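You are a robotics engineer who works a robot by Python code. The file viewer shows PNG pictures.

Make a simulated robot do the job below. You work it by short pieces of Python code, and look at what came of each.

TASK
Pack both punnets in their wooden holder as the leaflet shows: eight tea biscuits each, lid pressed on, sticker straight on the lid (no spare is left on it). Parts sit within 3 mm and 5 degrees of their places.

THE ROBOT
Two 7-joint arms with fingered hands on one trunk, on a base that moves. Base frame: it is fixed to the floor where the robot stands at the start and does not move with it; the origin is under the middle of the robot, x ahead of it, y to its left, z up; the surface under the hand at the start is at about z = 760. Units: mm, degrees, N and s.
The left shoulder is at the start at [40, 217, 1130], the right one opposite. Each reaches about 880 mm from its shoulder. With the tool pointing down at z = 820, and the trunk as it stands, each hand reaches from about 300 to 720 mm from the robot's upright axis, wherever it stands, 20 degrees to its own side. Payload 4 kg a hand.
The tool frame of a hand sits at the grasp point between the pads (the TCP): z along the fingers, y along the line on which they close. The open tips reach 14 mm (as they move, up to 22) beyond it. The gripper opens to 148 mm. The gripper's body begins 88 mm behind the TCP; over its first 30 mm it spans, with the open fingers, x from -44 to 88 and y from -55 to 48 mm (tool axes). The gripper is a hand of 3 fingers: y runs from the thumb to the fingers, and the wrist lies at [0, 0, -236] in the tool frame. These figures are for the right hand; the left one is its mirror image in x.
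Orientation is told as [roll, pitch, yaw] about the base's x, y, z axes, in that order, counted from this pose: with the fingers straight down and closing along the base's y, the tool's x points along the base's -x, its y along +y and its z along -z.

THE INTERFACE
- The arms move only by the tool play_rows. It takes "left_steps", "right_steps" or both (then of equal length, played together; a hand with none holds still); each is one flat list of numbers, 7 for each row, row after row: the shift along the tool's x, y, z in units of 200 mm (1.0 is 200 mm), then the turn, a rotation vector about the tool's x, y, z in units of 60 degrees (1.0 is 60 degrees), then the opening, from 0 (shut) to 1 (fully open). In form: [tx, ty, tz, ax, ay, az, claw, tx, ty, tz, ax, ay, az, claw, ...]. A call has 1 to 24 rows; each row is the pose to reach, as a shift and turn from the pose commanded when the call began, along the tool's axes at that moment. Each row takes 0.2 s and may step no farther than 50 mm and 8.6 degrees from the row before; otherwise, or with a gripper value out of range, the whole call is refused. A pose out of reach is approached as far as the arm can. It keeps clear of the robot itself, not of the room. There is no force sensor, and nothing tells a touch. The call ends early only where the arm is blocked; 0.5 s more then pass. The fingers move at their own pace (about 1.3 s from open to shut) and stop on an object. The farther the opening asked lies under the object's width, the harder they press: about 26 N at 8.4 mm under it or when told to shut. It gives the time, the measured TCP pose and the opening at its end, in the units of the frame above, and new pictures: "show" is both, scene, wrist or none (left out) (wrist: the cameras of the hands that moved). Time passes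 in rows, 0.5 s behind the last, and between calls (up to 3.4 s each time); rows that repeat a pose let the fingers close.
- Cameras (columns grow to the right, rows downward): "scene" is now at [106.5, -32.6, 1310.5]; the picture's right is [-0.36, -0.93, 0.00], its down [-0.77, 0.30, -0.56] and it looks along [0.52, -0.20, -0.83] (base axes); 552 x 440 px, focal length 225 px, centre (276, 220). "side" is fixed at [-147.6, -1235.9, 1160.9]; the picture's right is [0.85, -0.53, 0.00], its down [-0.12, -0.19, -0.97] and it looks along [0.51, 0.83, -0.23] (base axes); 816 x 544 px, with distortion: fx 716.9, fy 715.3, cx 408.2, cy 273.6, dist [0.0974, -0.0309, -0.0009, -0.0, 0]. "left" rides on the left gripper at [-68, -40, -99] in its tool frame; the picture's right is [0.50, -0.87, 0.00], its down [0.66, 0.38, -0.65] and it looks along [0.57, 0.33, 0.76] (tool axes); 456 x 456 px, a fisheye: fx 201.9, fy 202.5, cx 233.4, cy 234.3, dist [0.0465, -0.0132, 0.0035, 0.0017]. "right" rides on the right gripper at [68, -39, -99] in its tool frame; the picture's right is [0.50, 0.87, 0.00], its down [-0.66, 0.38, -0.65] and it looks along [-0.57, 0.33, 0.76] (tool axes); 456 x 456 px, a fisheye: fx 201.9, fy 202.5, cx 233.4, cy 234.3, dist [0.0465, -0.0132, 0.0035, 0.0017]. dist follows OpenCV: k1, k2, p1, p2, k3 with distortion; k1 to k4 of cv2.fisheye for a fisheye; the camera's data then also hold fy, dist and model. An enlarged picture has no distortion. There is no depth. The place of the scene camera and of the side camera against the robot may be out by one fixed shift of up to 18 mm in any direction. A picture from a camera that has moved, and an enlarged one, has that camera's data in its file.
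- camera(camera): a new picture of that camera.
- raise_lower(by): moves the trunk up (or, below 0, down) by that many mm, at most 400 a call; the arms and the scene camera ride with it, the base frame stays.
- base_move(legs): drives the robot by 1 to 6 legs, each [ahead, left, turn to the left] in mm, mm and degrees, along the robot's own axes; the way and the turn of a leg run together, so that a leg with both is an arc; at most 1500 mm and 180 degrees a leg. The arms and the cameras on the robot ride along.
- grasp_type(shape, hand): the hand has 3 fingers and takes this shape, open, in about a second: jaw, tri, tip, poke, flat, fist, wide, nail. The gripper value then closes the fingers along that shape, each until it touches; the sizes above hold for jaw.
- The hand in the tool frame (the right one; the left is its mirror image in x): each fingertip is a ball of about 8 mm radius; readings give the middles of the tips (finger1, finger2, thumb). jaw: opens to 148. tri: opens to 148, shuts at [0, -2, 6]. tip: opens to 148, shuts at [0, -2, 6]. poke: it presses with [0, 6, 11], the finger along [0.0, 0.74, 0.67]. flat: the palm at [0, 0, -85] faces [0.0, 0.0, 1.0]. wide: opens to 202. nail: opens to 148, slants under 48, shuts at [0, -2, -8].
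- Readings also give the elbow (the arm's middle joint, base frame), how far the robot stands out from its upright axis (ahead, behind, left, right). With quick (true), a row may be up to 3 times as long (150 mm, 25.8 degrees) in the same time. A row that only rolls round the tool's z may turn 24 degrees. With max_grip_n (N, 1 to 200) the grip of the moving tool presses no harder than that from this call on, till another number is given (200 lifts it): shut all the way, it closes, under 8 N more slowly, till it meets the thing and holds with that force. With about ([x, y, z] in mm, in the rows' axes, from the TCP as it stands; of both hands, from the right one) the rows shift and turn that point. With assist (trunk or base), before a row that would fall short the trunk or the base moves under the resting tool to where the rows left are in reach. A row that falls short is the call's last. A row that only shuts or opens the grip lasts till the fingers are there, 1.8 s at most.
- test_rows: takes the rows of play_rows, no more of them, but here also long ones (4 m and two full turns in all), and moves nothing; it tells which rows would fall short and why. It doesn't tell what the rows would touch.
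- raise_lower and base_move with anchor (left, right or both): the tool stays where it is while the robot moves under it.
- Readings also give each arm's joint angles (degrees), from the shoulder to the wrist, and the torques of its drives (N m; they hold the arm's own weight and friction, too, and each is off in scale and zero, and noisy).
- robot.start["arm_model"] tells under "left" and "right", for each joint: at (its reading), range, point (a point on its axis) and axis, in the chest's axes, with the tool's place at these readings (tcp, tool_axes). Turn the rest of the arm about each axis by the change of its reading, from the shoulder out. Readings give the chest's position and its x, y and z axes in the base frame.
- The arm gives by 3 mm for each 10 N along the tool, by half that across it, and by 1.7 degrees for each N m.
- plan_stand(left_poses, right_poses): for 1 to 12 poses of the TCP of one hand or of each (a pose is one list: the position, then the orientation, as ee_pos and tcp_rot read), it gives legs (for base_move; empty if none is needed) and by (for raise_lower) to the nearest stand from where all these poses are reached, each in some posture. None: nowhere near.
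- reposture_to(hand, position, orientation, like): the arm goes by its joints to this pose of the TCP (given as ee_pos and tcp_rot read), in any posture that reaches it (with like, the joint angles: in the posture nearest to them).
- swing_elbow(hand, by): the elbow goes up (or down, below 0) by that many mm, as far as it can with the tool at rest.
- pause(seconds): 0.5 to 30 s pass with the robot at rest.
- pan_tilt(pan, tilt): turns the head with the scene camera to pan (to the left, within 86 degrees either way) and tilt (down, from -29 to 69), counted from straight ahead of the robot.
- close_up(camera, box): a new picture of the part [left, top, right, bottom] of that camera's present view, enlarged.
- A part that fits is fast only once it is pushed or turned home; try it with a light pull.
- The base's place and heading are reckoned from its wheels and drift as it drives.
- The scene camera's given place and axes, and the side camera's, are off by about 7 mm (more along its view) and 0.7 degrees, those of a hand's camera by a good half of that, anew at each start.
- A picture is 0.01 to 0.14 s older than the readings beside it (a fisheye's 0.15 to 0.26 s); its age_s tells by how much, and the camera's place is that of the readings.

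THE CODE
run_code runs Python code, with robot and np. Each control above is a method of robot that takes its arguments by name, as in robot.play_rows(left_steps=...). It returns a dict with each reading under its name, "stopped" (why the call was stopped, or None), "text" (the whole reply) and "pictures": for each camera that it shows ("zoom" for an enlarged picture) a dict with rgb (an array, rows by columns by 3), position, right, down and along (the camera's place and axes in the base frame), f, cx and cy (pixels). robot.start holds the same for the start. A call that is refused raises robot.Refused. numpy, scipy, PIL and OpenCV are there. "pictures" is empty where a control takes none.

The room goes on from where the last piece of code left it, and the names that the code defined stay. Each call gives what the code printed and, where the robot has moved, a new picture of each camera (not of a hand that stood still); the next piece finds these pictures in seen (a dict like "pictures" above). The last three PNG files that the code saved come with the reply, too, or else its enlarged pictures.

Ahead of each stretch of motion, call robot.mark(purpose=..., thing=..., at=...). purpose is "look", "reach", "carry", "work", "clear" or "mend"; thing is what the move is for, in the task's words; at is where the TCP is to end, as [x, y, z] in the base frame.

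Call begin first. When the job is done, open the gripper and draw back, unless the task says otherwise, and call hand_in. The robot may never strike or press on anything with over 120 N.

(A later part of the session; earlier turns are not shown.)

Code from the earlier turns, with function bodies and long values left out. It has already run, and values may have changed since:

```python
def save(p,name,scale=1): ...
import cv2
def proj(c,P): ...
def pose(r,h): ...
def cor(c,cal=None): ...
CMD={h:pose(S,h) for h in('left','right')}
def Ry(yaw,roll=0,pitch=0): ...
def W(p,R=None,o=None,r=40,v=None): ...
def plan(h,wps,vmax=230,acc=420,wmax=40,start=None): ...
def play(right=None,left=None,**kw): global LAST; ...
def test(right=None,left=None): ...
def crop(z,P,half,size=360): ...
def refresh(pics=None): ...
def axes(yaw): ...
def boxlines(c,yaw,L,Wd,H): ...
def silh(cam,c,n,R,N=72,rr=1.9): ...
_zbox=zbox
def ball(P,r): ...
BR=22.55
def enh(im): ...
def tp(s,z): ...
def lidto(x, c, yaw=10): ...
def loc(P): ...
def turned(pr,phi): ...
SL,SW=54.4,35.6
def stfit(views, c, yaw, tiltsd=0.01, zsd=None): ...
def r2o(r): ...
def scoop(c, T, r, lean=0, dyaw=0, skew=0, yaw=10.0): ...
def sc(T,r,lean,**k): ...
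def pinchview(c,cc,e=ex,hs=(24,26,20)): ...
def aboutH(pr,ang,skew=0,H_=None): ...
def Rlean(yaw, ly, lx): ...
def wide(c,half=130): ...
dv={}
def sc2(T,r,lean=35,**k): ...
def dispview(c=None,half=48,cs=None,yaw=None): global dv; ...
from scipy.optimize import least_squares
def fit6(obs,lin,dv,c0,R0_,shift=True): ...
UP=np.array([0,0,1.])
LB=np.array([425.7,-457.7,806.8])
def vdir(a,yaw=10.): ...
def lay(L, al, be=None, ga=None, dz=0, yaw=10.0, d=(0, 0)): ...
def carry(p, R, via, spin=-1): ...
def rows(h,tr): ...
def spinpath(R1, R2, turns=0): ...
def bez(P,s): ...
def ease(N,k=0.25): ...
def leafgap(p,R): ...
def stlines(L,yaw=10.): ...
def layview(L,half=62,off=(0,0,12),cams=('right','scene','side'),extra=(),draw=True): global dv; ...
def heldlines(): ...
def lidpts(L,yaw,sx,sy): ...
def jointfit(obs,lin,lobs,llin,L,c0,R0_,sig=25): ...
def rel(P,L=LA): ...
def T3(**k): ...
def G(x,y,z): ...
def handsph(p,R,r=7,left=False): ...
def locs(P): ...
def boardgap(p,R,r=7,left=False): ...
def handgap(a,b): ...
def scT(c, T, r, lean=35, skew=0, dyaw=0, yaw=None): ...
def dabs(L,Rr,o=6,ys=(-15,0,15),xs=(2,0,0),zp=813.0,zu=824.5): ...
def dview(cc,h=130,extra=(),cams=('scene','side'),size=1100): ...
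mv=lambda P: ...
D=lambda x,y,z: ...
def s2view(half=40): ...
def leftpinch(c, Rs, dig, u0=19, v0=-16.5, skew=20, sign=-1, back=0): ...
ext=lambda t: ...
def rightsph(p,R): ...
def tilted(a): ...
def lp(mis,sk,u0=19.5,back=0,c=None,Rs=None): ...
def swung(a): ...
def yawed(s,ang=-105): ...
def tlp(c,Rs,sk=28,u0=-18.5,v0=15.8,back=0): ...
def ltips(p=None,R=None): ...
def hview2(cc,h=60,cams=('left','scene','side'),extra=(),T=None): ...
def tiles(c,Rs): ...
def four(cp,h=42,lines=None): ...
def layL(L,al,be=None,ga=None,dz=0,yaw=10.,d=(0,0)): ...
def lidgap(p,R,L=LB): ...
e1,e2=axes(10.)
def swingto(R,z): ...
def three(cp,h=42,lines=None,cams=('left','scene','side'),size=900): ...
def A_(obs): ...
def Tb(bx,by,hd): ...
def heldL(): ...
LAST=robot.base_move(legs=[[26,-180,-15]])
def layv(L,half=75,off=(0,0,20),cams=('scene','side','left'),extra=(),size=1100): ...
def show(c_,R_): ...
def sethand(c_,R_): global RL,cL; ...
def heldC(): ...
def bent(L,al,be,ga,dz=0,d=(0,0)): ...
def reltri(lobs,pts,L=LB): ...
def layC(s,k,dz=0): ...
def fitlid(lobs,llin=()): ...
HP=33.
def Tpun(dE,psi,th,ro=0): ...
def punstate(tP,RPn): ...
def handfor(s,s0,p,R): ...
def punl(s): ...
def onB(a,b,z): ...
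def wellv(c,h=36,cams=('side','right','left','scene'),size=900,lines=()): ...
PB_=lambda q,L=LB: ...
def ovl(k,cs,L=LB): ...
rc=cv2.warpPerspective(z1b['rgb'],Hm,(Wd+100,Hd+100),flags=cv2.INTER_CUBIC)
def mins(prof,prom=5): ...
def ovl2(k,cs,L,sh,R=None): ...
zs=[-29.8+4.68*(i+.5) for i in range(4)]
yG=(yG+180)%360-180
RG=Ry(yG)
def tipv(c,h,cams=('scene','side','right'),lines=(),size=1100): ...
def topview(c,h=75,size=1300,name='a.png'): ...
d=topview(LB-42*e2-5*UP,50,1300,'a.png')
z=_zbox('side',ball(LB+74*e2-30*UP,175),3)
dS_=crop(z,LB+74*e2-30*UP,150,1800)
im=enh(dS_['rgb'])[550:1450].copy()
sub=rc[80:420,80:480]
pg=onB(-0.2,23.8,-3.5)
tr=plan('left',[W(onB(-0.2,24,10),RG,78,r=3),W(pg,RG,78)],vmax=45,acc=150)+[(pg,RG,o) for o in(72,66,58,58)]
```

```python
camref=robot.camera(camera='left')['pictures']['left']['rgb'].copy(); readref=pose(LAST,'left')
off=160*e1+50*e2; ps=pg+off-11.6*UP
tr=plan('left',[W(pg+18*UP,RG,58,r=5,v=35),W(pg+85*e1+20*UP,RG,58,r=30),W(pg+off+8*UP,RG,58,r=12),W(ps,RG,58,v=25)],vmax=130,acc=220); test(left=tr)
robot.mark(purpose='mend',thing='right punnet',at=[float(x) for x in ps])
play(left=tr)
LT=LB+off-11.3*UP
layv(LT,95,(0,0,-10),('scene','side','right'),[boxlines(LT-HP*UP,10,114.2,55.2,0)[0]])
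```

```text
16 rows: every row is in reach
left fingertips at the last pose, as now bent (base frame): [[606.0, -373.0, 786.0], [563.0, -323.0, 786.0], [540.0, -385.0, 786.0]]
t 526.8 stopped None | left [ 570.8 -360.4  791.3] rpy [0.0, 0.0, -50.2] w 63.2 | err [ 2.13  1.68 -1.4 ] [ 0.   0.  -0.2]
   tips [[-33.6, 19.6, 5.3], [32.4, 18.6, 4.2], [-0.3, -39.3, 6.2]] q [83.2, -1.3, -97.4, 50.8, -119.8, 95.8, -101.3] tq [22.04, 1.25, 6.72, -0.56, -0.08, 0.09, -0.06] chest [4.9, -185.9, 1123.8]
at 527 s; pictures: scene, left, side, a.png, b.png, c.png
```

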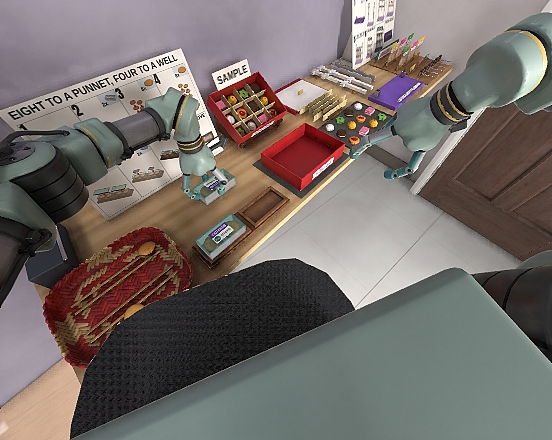

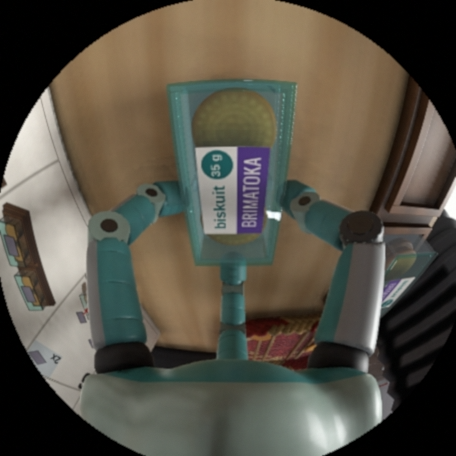

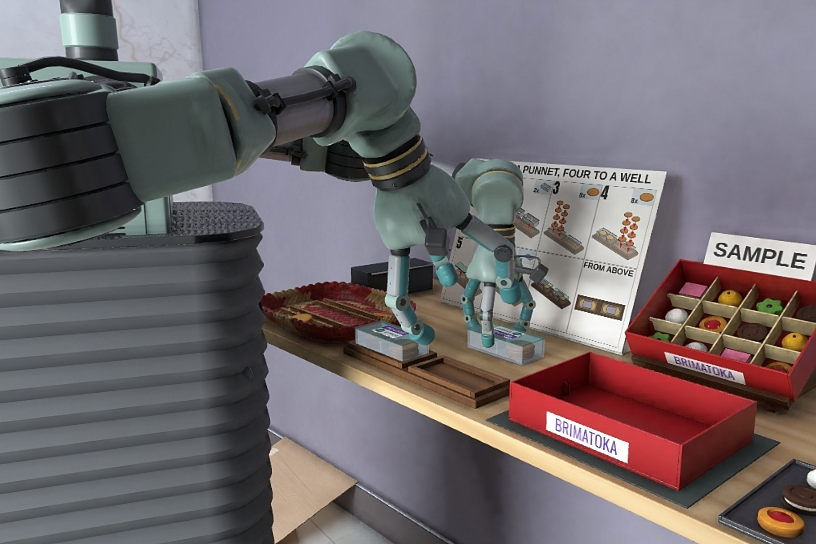

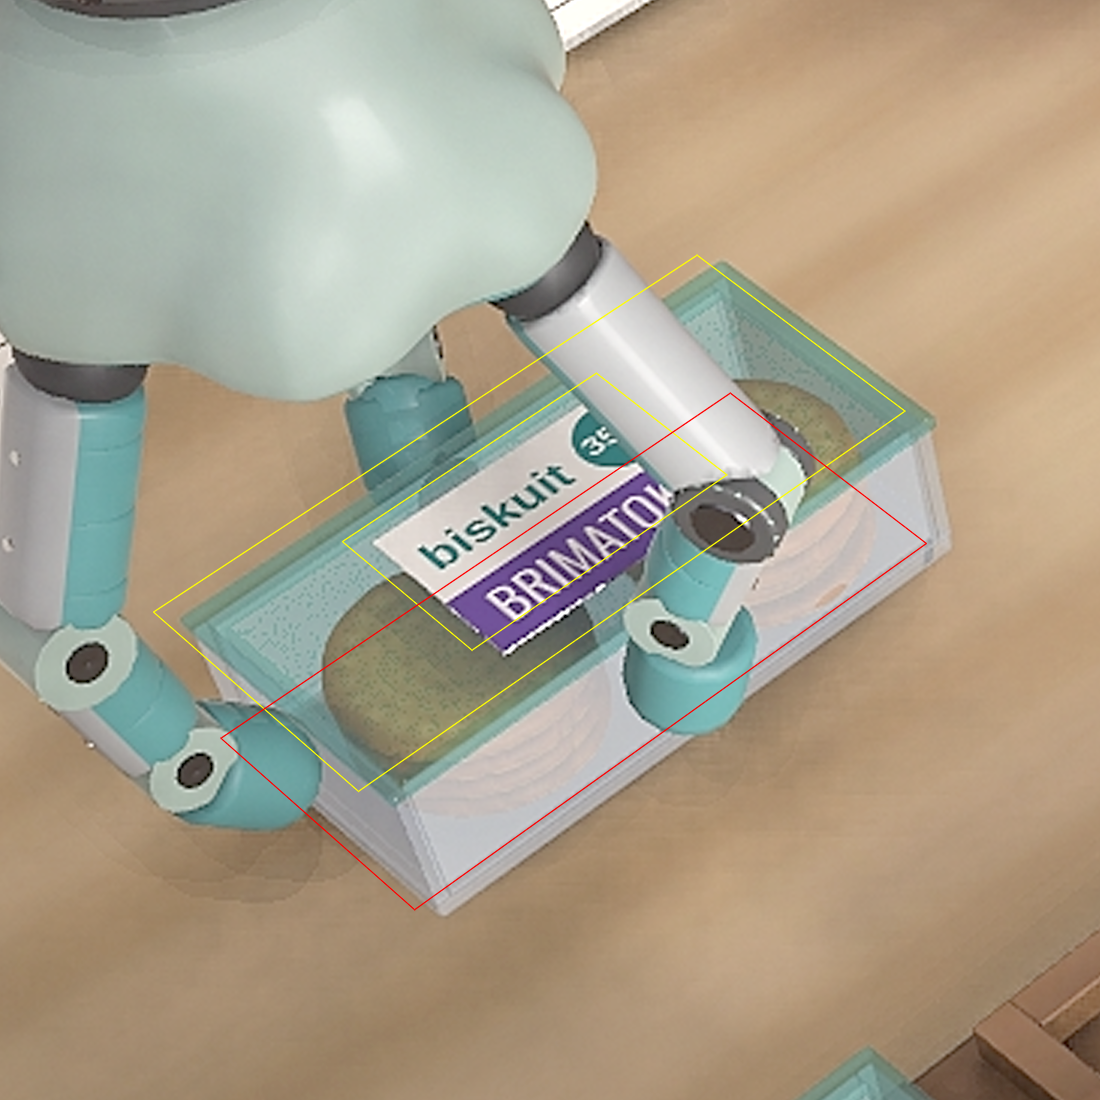

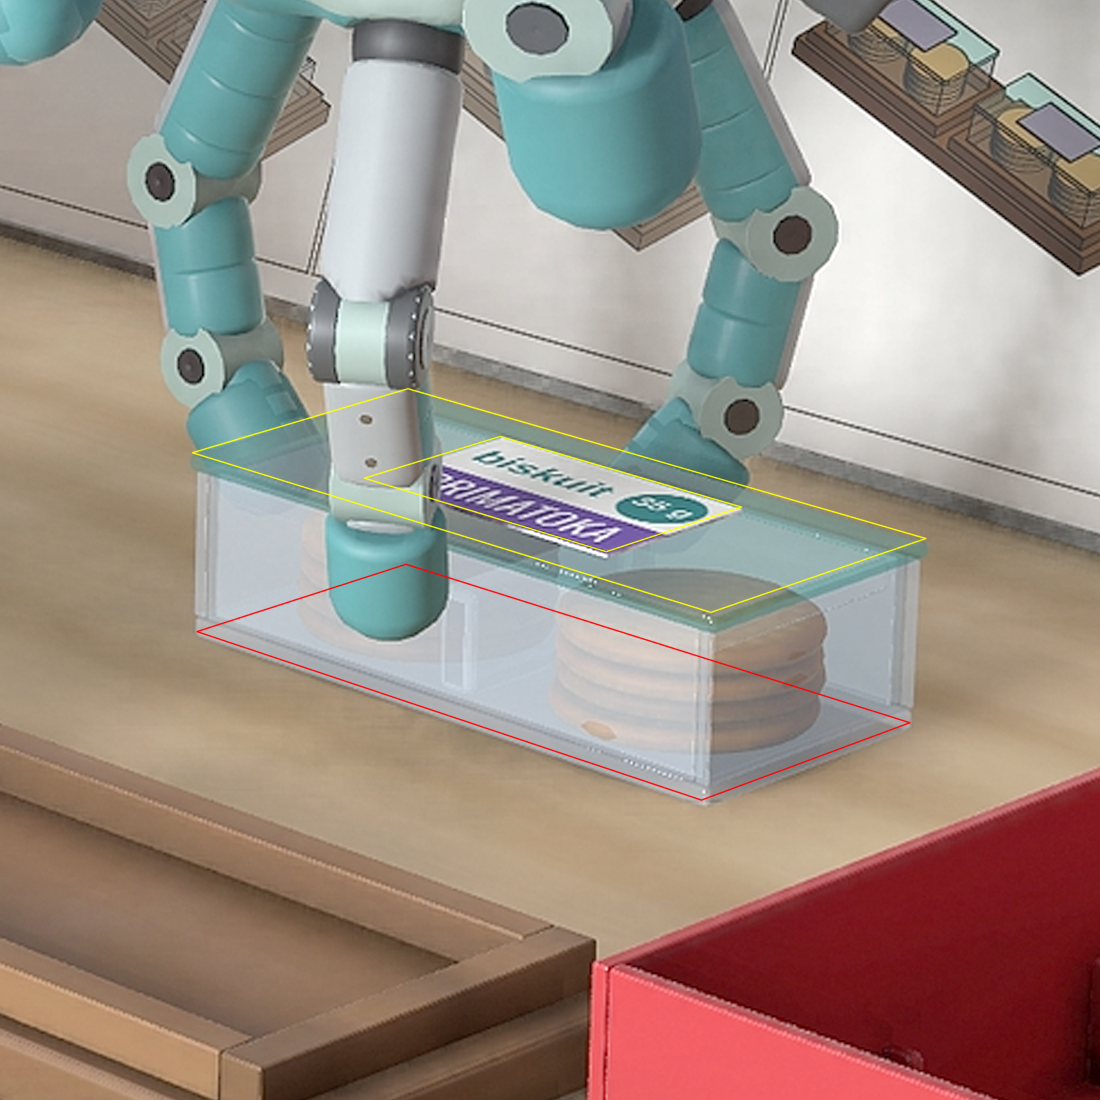

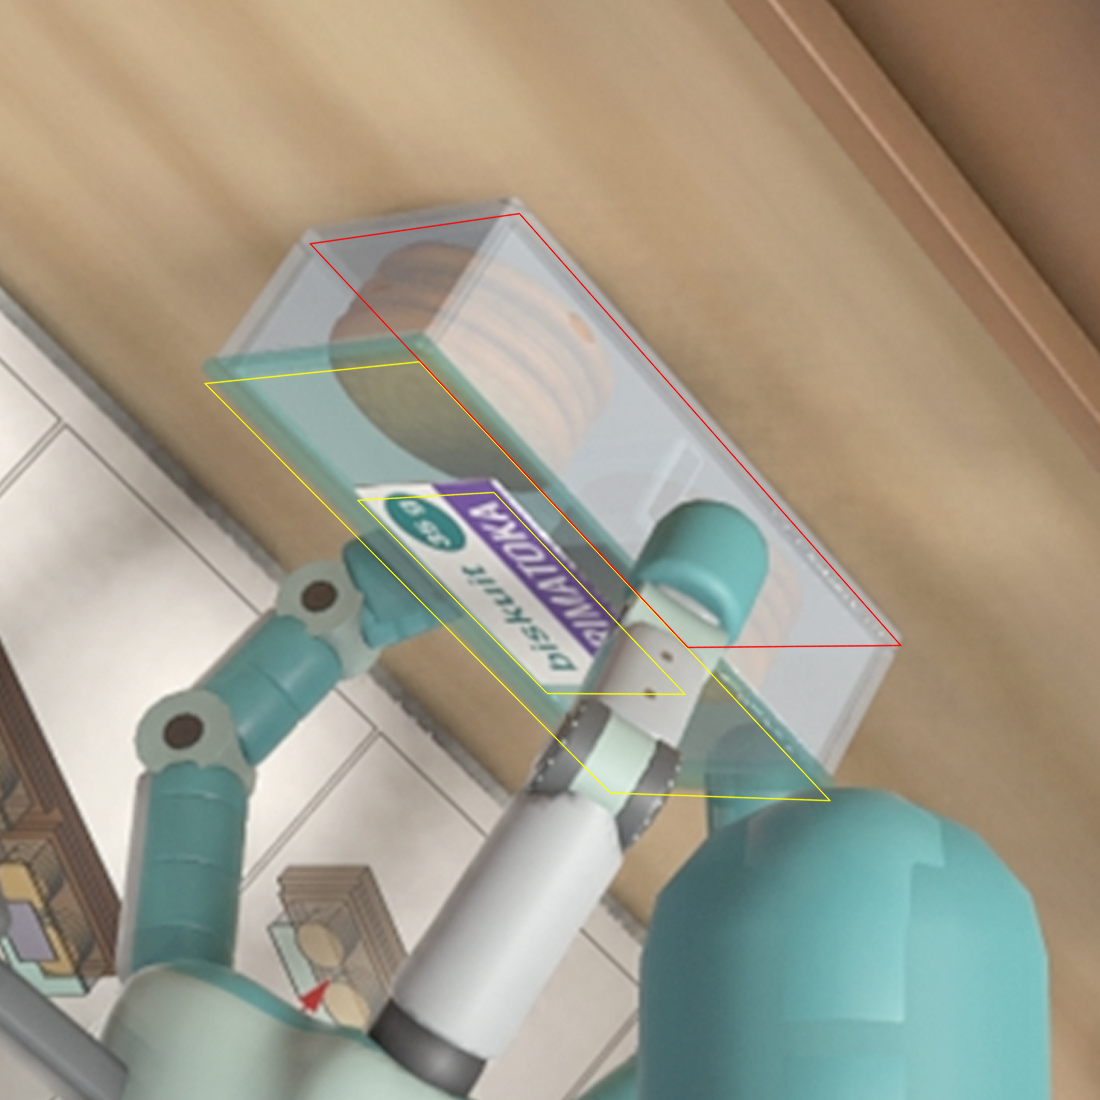

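```python
base=ps-23.8*e2+0.2*e1   # command that would put the hand's axis over the punnet's middle
ang=np.radians(16); kd=-(np.sin(ang)*e1+np.cos(ang)*e2); RK=Ry(yG-16)
F_=16.4*e1+65.1*e2; pk0=base+F_-38*kd+70*kd-3.5*UP
tr=[(ps,RG,68),(ps,RG,84)]; tr+=plan('left',[W(pk0,RK,125)],vmax=60,acc=200,start=tr[-1])
kick=[(pk0,RK,125),(pk0+40*kd,RK,125),(pk0+80*kd,RK,125)]
print(rel(pk0,base)); test(left=tr+kick)
robot.mark(purpose='mend',thing='biscuits in the right punnet',at=[float(x) for x in kick[-1][0]])
play(left=tr+kick)
LT2=LT+42*kd
layv(LT2,95,(0,0,-10),('scene','side','right'),[boxlines(LT2-HP*UP,10,114.2,55.2,0)[0]])
```

```text
[ 7.58 34.34 -3.5 ]
9 rows: left hand would fall short: row 9 (row 9: joint 2 at its end (1 is at the shoulder); short by 11.0 mm and 0.0 degrees; the last pose is in reach with the trunk moved by -50.0 mm; with assist the robot looks for a place from which the rows are in reach)
left fingertips at the last pose, as now bent (base frame): [[598.0, -450.0, 783.0], [570.0, -390.0, 783.0], [531.0, -444.0, 782.0]]
t 530.7 stopped None | left [ 569.9 -419.3  786.8] rpy [-0.3, 0.0, -65.8] w 123.6 | err [ 3.76 10.61 -2.4 ] [-0.12  0.27  0.2 ]
   tips [[-61.5, 34.8, 6.3], [61.6, 34.9, 5.8], [-0.4, -70.2, 6.3]] q [80.3, -23.8, -92.9, 7.4, -121.5, 97.2, -138.7] tq [20.89, -0.3, 2.28, -0.18, -0.09, 0.13, 0.05] chest [3.5, -185.4, 1124.0]
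at 531 s; pictures: scene, left, side, a.png, b.png, c.png
```

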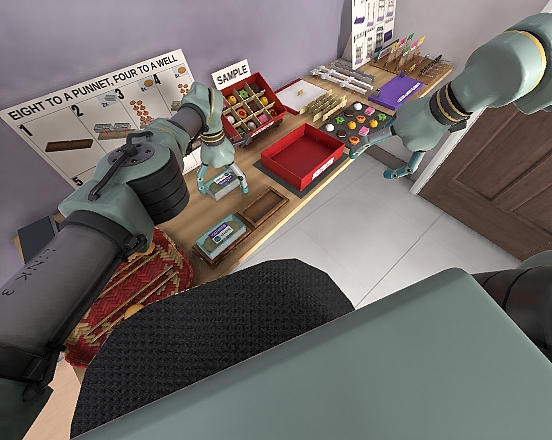

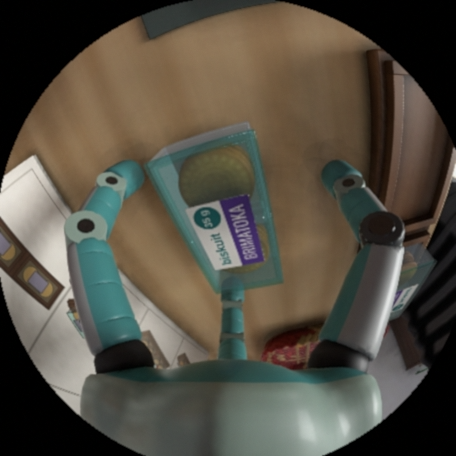

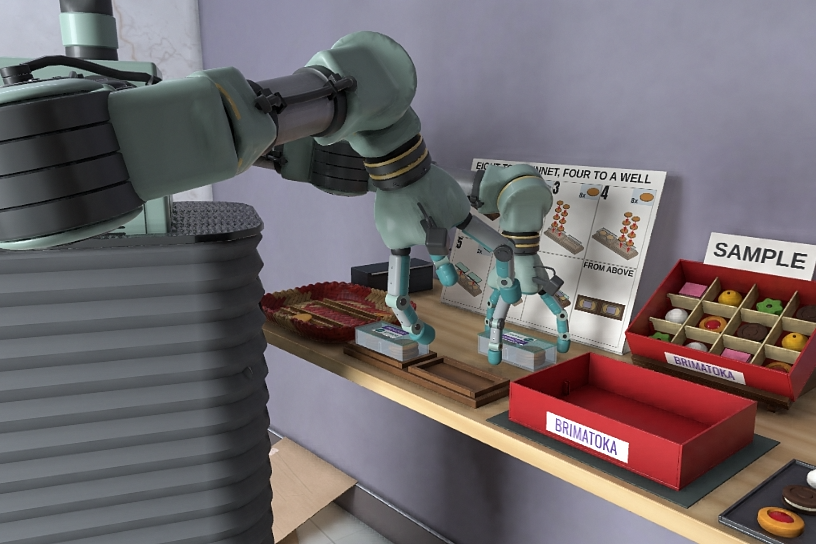

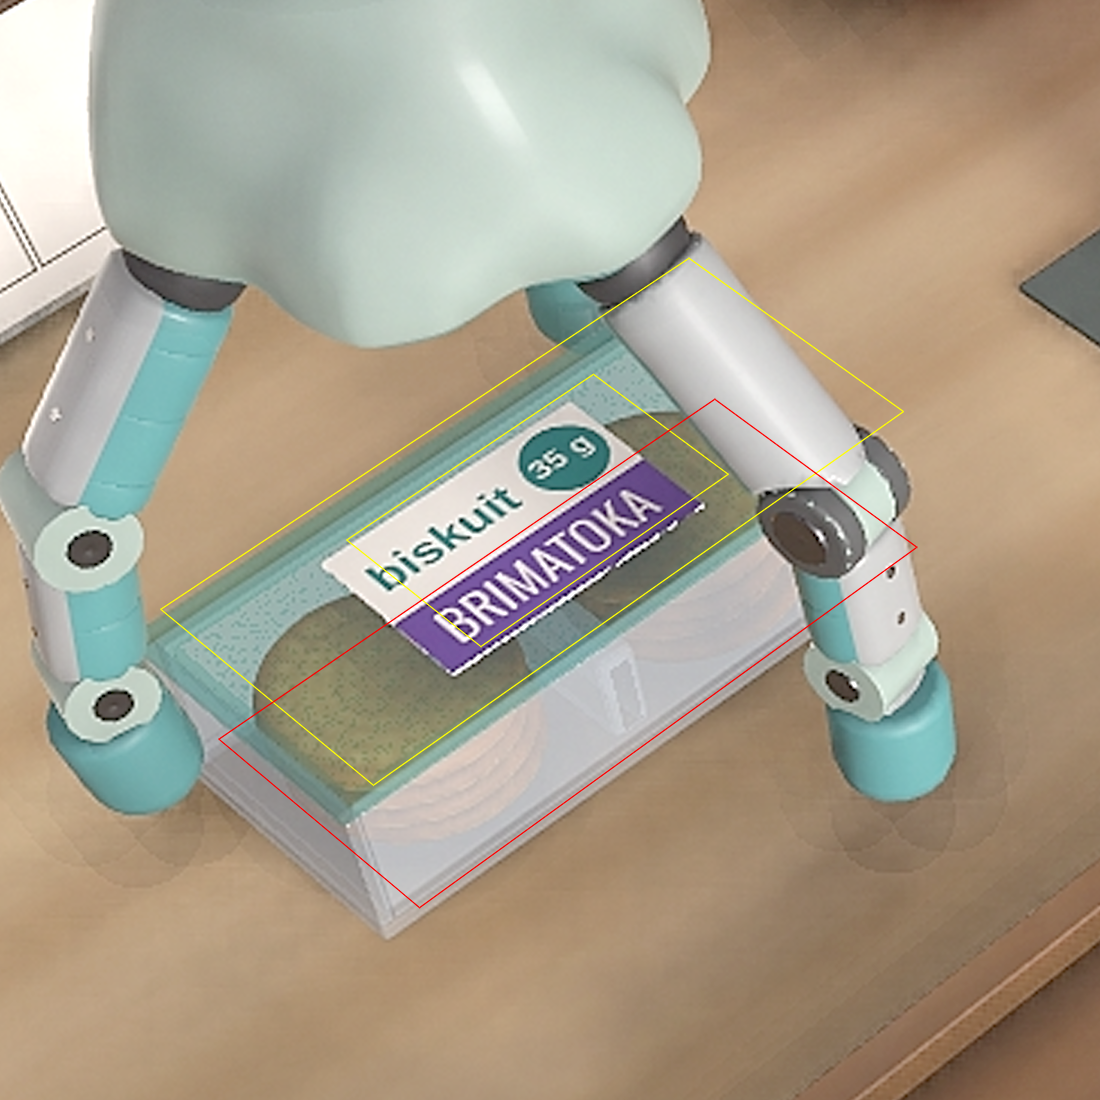

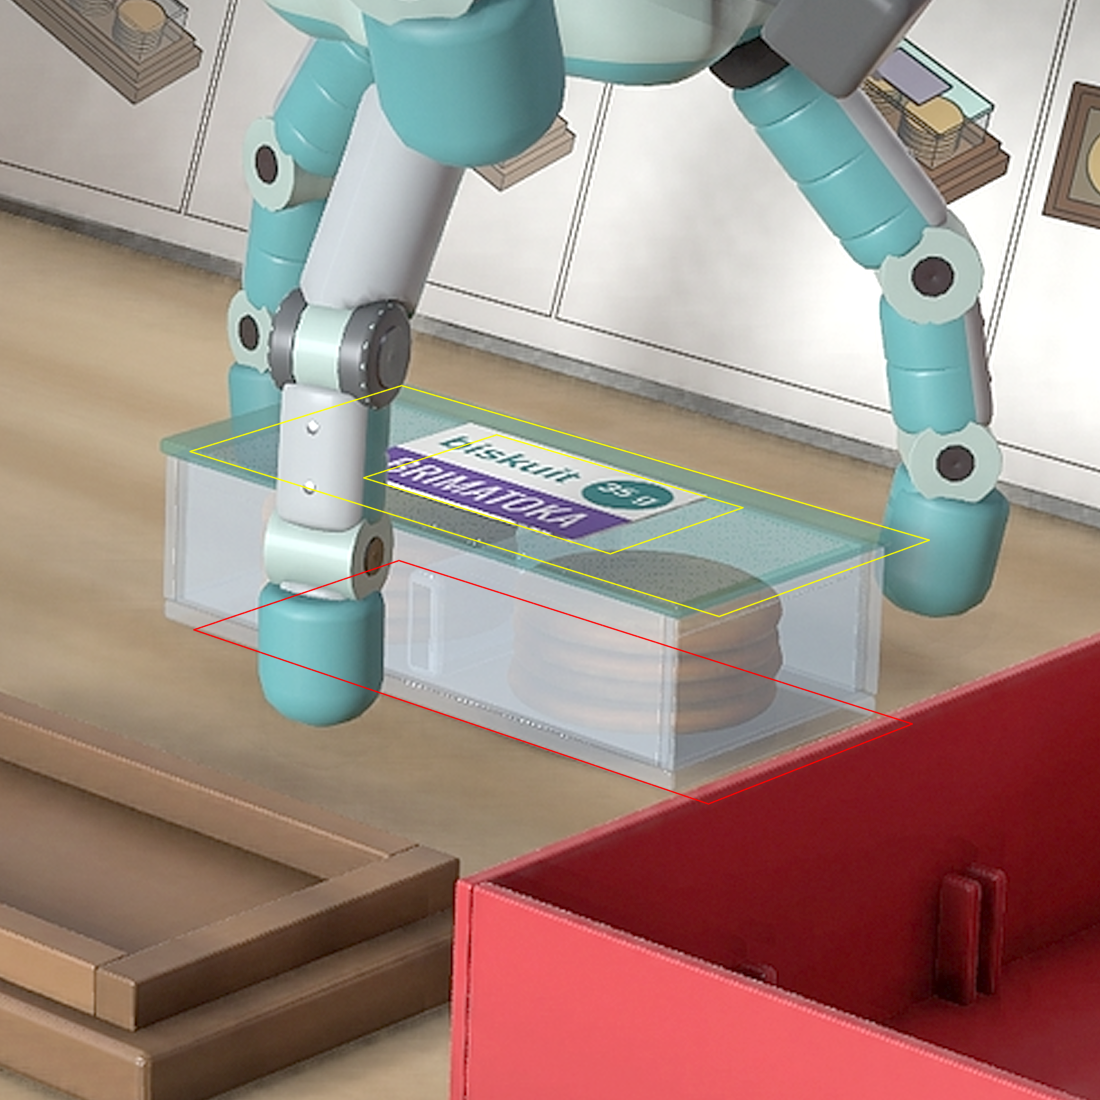

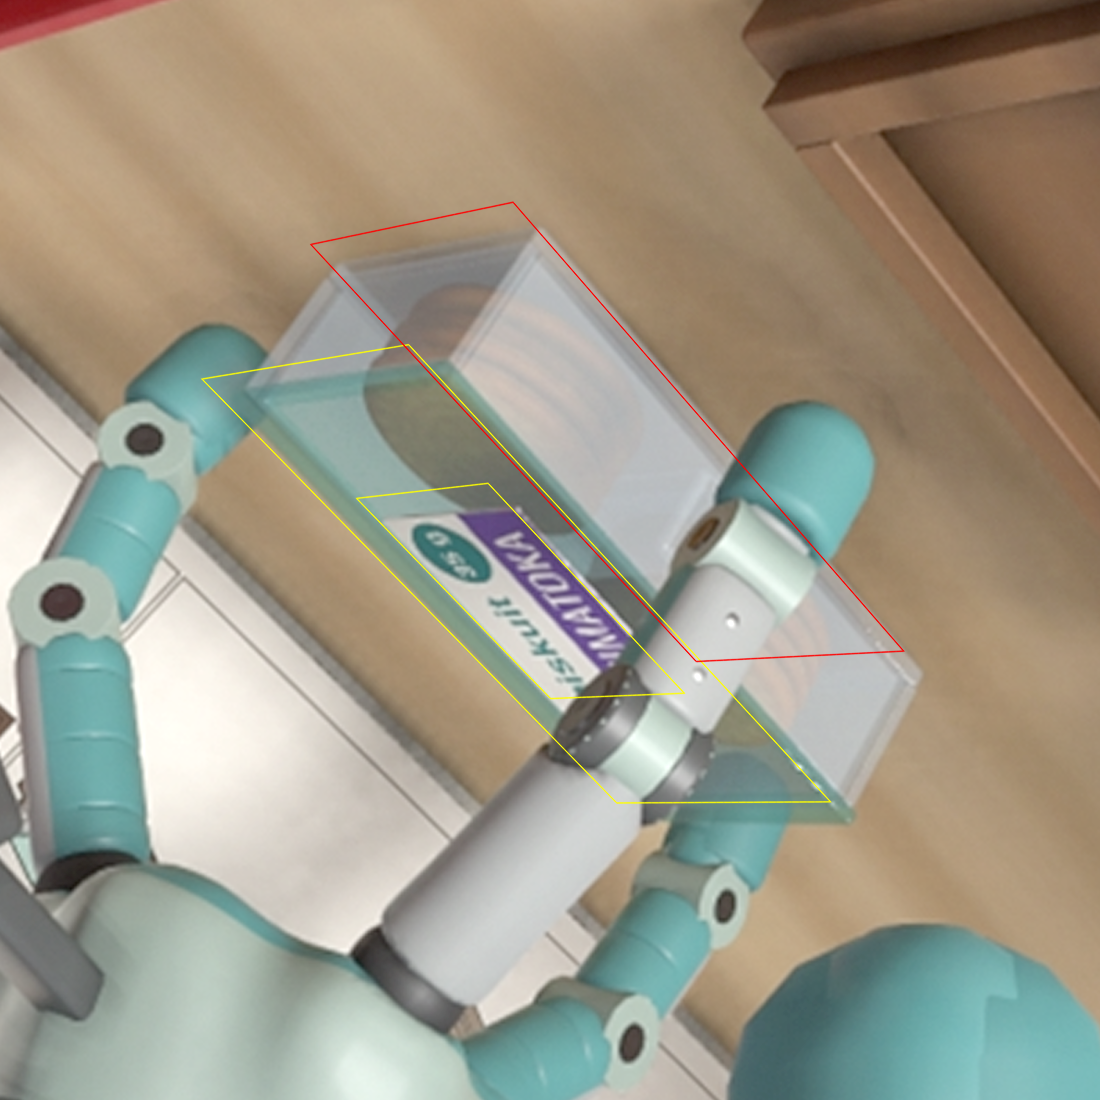

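```python
r=robot.test_rows(left_steps=[0,0,0,0,0,0,125/148]); print(r['text']); print(np.round(ltips(),1), CMD['left'][0])
SH={'side':np.array([0.,2.]),'right':np.array([4.,-14.]),'scene':np.array([24.,8.])}
def fitflat(lobs,L0):
    cams=sorted(set(o[0] for o in lobs))
    def P(x,s): a,b=axes(10+x[2]); return L0+x[0]*e1+x[1]*e2+s[0]*a+s[1]*b+s[2]*UP
    def res(x):
        sh={k:x[3+2*i:5+2*i] for i,k in enumerate(cams)}
        return np.concatenate([proj(cor(dv[k]),P(x,s))[0]+SH.get(k,0)+sh[k]-uv for k,s,uv in lobs]+[sh[k]*(1 if k=='side' else .3 if k!='left' else .02) for k in cams])
    s=least_squares(res,np.zeros(3+2*len(cams))); x=s.x; print('res',np.round(s.fun,1)); print('shift',np.round(x[:2],2),'yaw',round(10+x[2],2))
    return L0+x[0]*e1+x[1]*e2,10+x[2],{k:SH.get(k,0)+x[3+2*i:5+2*i] for i,k in enumerate(cams)}
lobs=A_([('side',(-28.3,58.25,0),(160,440)),('side',(-28.3,-58.25,0),(677,606)),('side',(17.8,-27.2,1.2),(706,497)),('side',(17.8,27.2,1.2),(468,422)),
 ('scene',(-28.3,58.25,0),(345,819)),('scene',(17.8,27.2,1.2),(323,562)),('scene',(17.8,-27.2,1.2),(570,402)),('scene',(-17.8,27.2,1.2),(451,673)),
 ('right',(-28.3,58.25,0),(852,823)),('right',(17.8,-27.2,1.2),(385,519)),('right',(-17.8,-27.2,1.2),(519,507)),('right',(-28.3,-58.25,0),(447,367))])
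LT3,yT,shT=fitflat(lobs,LT2); print(rel(LT3,LB))
def ovl3(k,cs,L,yaw,sh):
    im=enh(dv[k]['rgb']).copy(); a,b=axes(yaw)
    for c,col in zip(cs,((255,0,0),(0,160,0),(0,0,255),(255,0,255))*2):
        S=silh(cor(dv[k]),L+c[0]*a+c[1]*b+c[2]*UP,UP*1.,BR)+sh; cv2.polylines(im,[np.round((S-.5)*16).astype(np.int32)],True,col,1,cv2.LINE_AA,4)
    for Ln in (boxlines(L,yaw,116.5,56.6,0)[0],boxlines(L+1.2*UP,yaw,SL,SW,0)[0]):
        cv2.polylines(im,[np.round((proj(cor(dv[k]),Ln)+sh-.5)*16).astype(np.int32)],True,(255,255,0),1,cv2.LINE_AA,4)
    return im
wellv(LT3-12*UP,68,('side','scene'),1400); topview(LT3-8*e2-8*UP,68,1400,'c.png')
cs=[(0,s*29.7,z) for s in(1,-1) for z in zs]
for k,n in(('side','a'),('scene','b')): save(ovl3(k,cs,LT3,yT,shT[k]*(1400/136)/(1100/190)),n+'.png')
```

```text
every row is in reach
left fingertips at the last pose, as now bent (base frame): [[624.0, -459.0, 782.0], [574.0, -347.0, 782.0], [503.0, -445.0, 782.0]]
[[ 626.8 -461.1  780.3]
 [ 576.5 -348.8  780.8]
 [ 506.  -448.5  780.9]] [ 566.14 -429.91  789.2 ]
res [ 0.3  1.2 -0.4  0.5  1.5 -2.2 -1.3 -0.1 -3.  -2.5 -1.7  3.   3.6 -1.7  1.7  1.3  1.9 -4.  -0.3  0.5 -0.4  1.3 -0.9  2.1 -0.5  0.5 -2.3 -0.3 -0.1  0.6]
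shift [0.67 8.08] yaw 9.12
[149.09  17.71 -11.3 ]
at 531 s; pictures: scene, side, c.png, a.png, b.png
```

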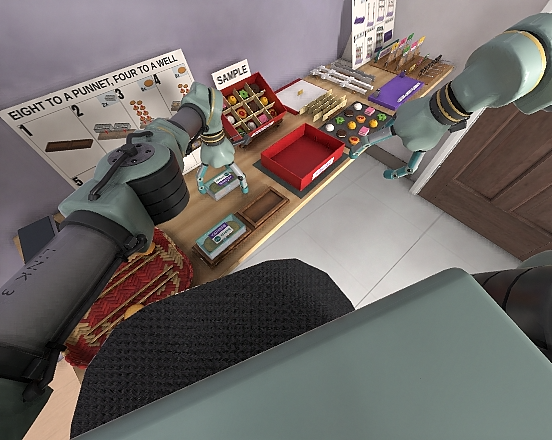

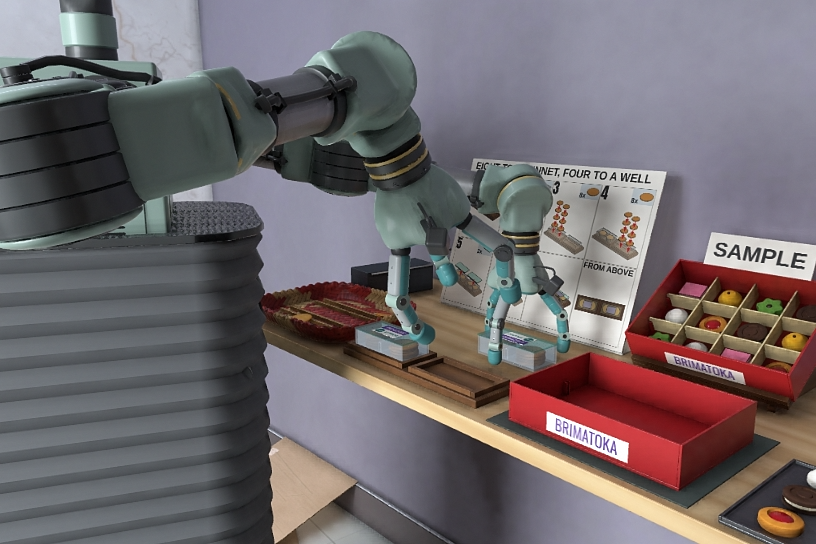

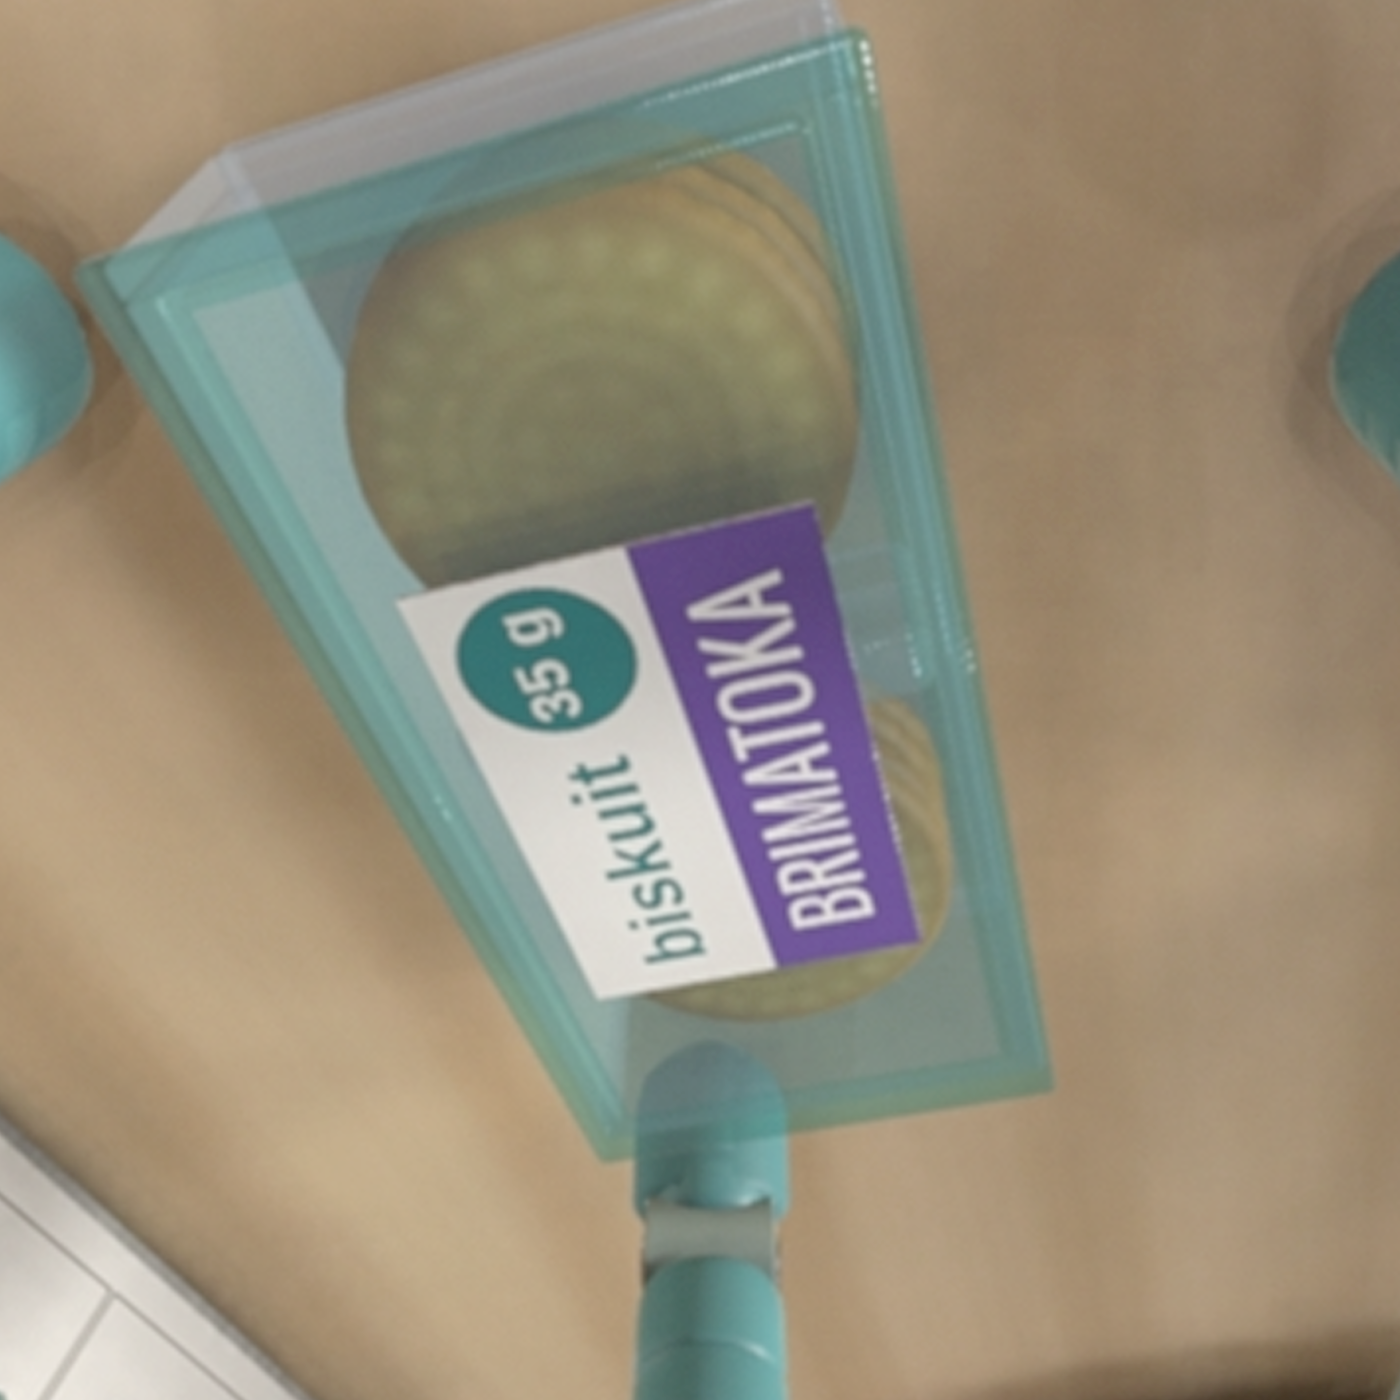

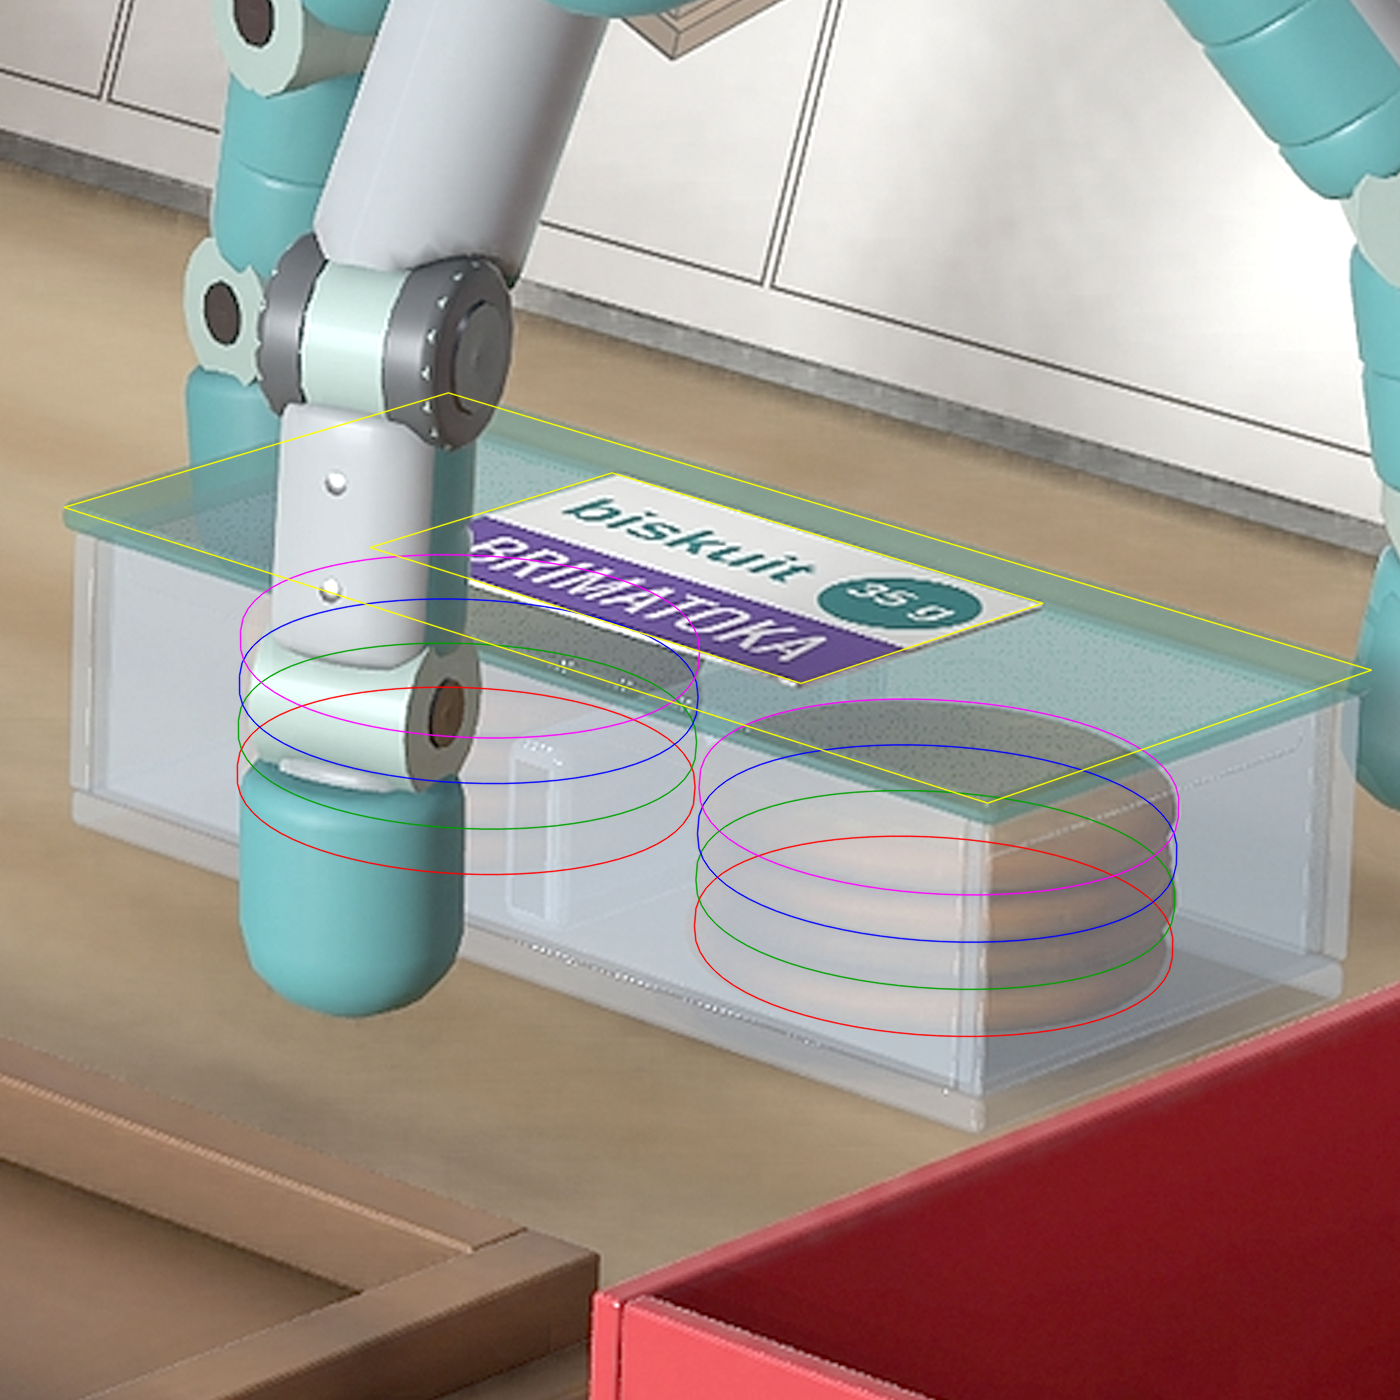

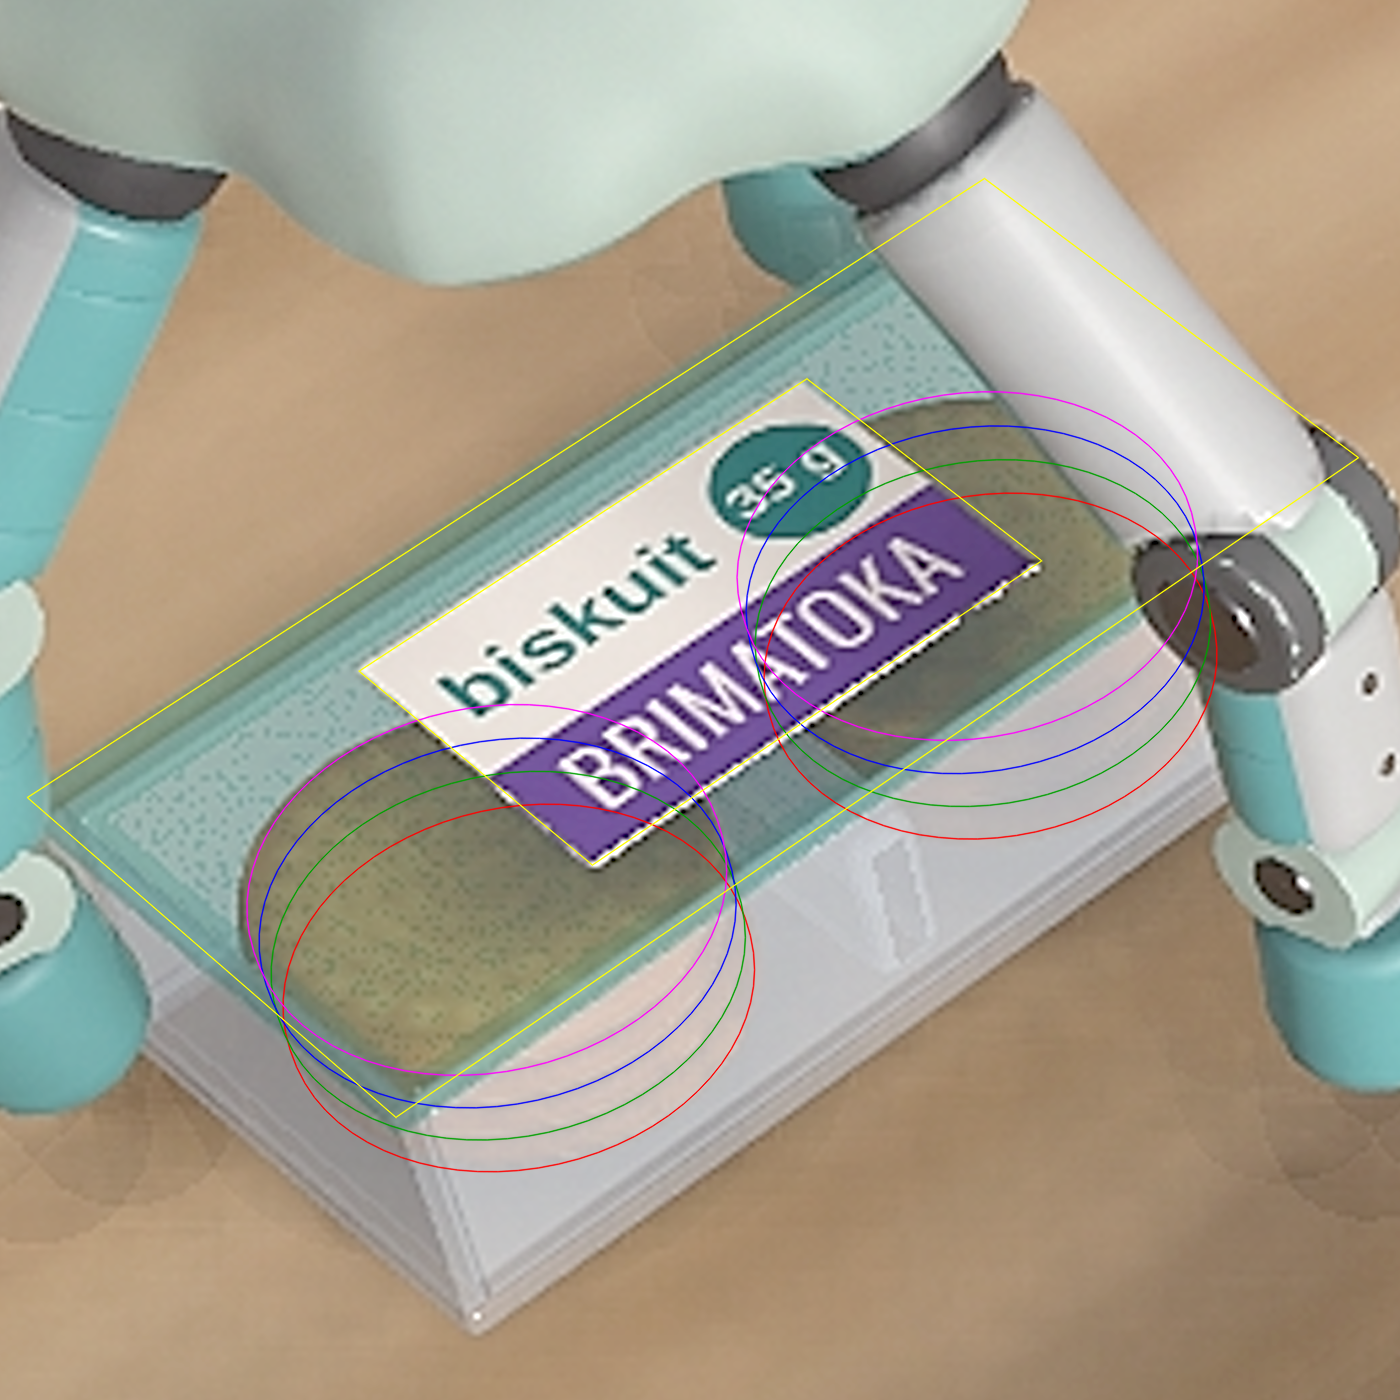

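```python
CMD['left']=(np.array([566.1,-418.6,789.2]),RK)
aT,bT=axes(yT); RG3=Ry(yG+yT-10); pg3=base+(LT3-LT)*[1,1,0]+23.8*bT-0.2*aT+0.3*UP
tr=plan('left',[W(pg3,RG3,90)],vmax=60,acc=160)+[(pg3,RG3,o) for o in(80,72,66,58,58)]; test(left=tr)
print(rel(CMD['left'][0],pg3))
robot.mark(purpose='mend',thing='right punnet',at=[float(x) for x in pg3])
play(left=tr,max_grip_n=8)
cur=robot.camera(camera='left')['pictures']['left']['rgb']
def up(im): return cv2.resize(enh(im)[60:290,140:330],None,fx=4,fy=4,interpolation=cv2.INTER_CUBIC)
save(np.hstack([up(camref),up(cur)]),'a.png')
```

```text
10 rows: every row is in reach
left fingertips at the last pose, as now bent (base frame): [[631.0, -419.0, 786.0], [554.0, -325.0, 785.0], [511.0, -438.0, 786.0]]
[ -1.81 -22.93  -3.8 ]
t 533.9 stopped None | left [ 566.6 -395.1  792.1] rpy [-0.3, -0.2, -51.0] w 61.1 | err [ 2.7   0.61 -0.9 ] [-0.34  0.11 -0.12]
   tips [[-30.8, 18.4, 6.4], [30.6, 17.4, 6.2], [0.0, -41.2, 6.1]] q [82.8, -8.8, -97.5, 39.4, -118.4, 95.9, -106.2] tq [21.02, 0.61, 5.7, -0.84, -0.25, -0.08, 0.03] chest [3.5, -185.0, 1124.3]
at 534 s; pictures: scene, left, side, a.png
```

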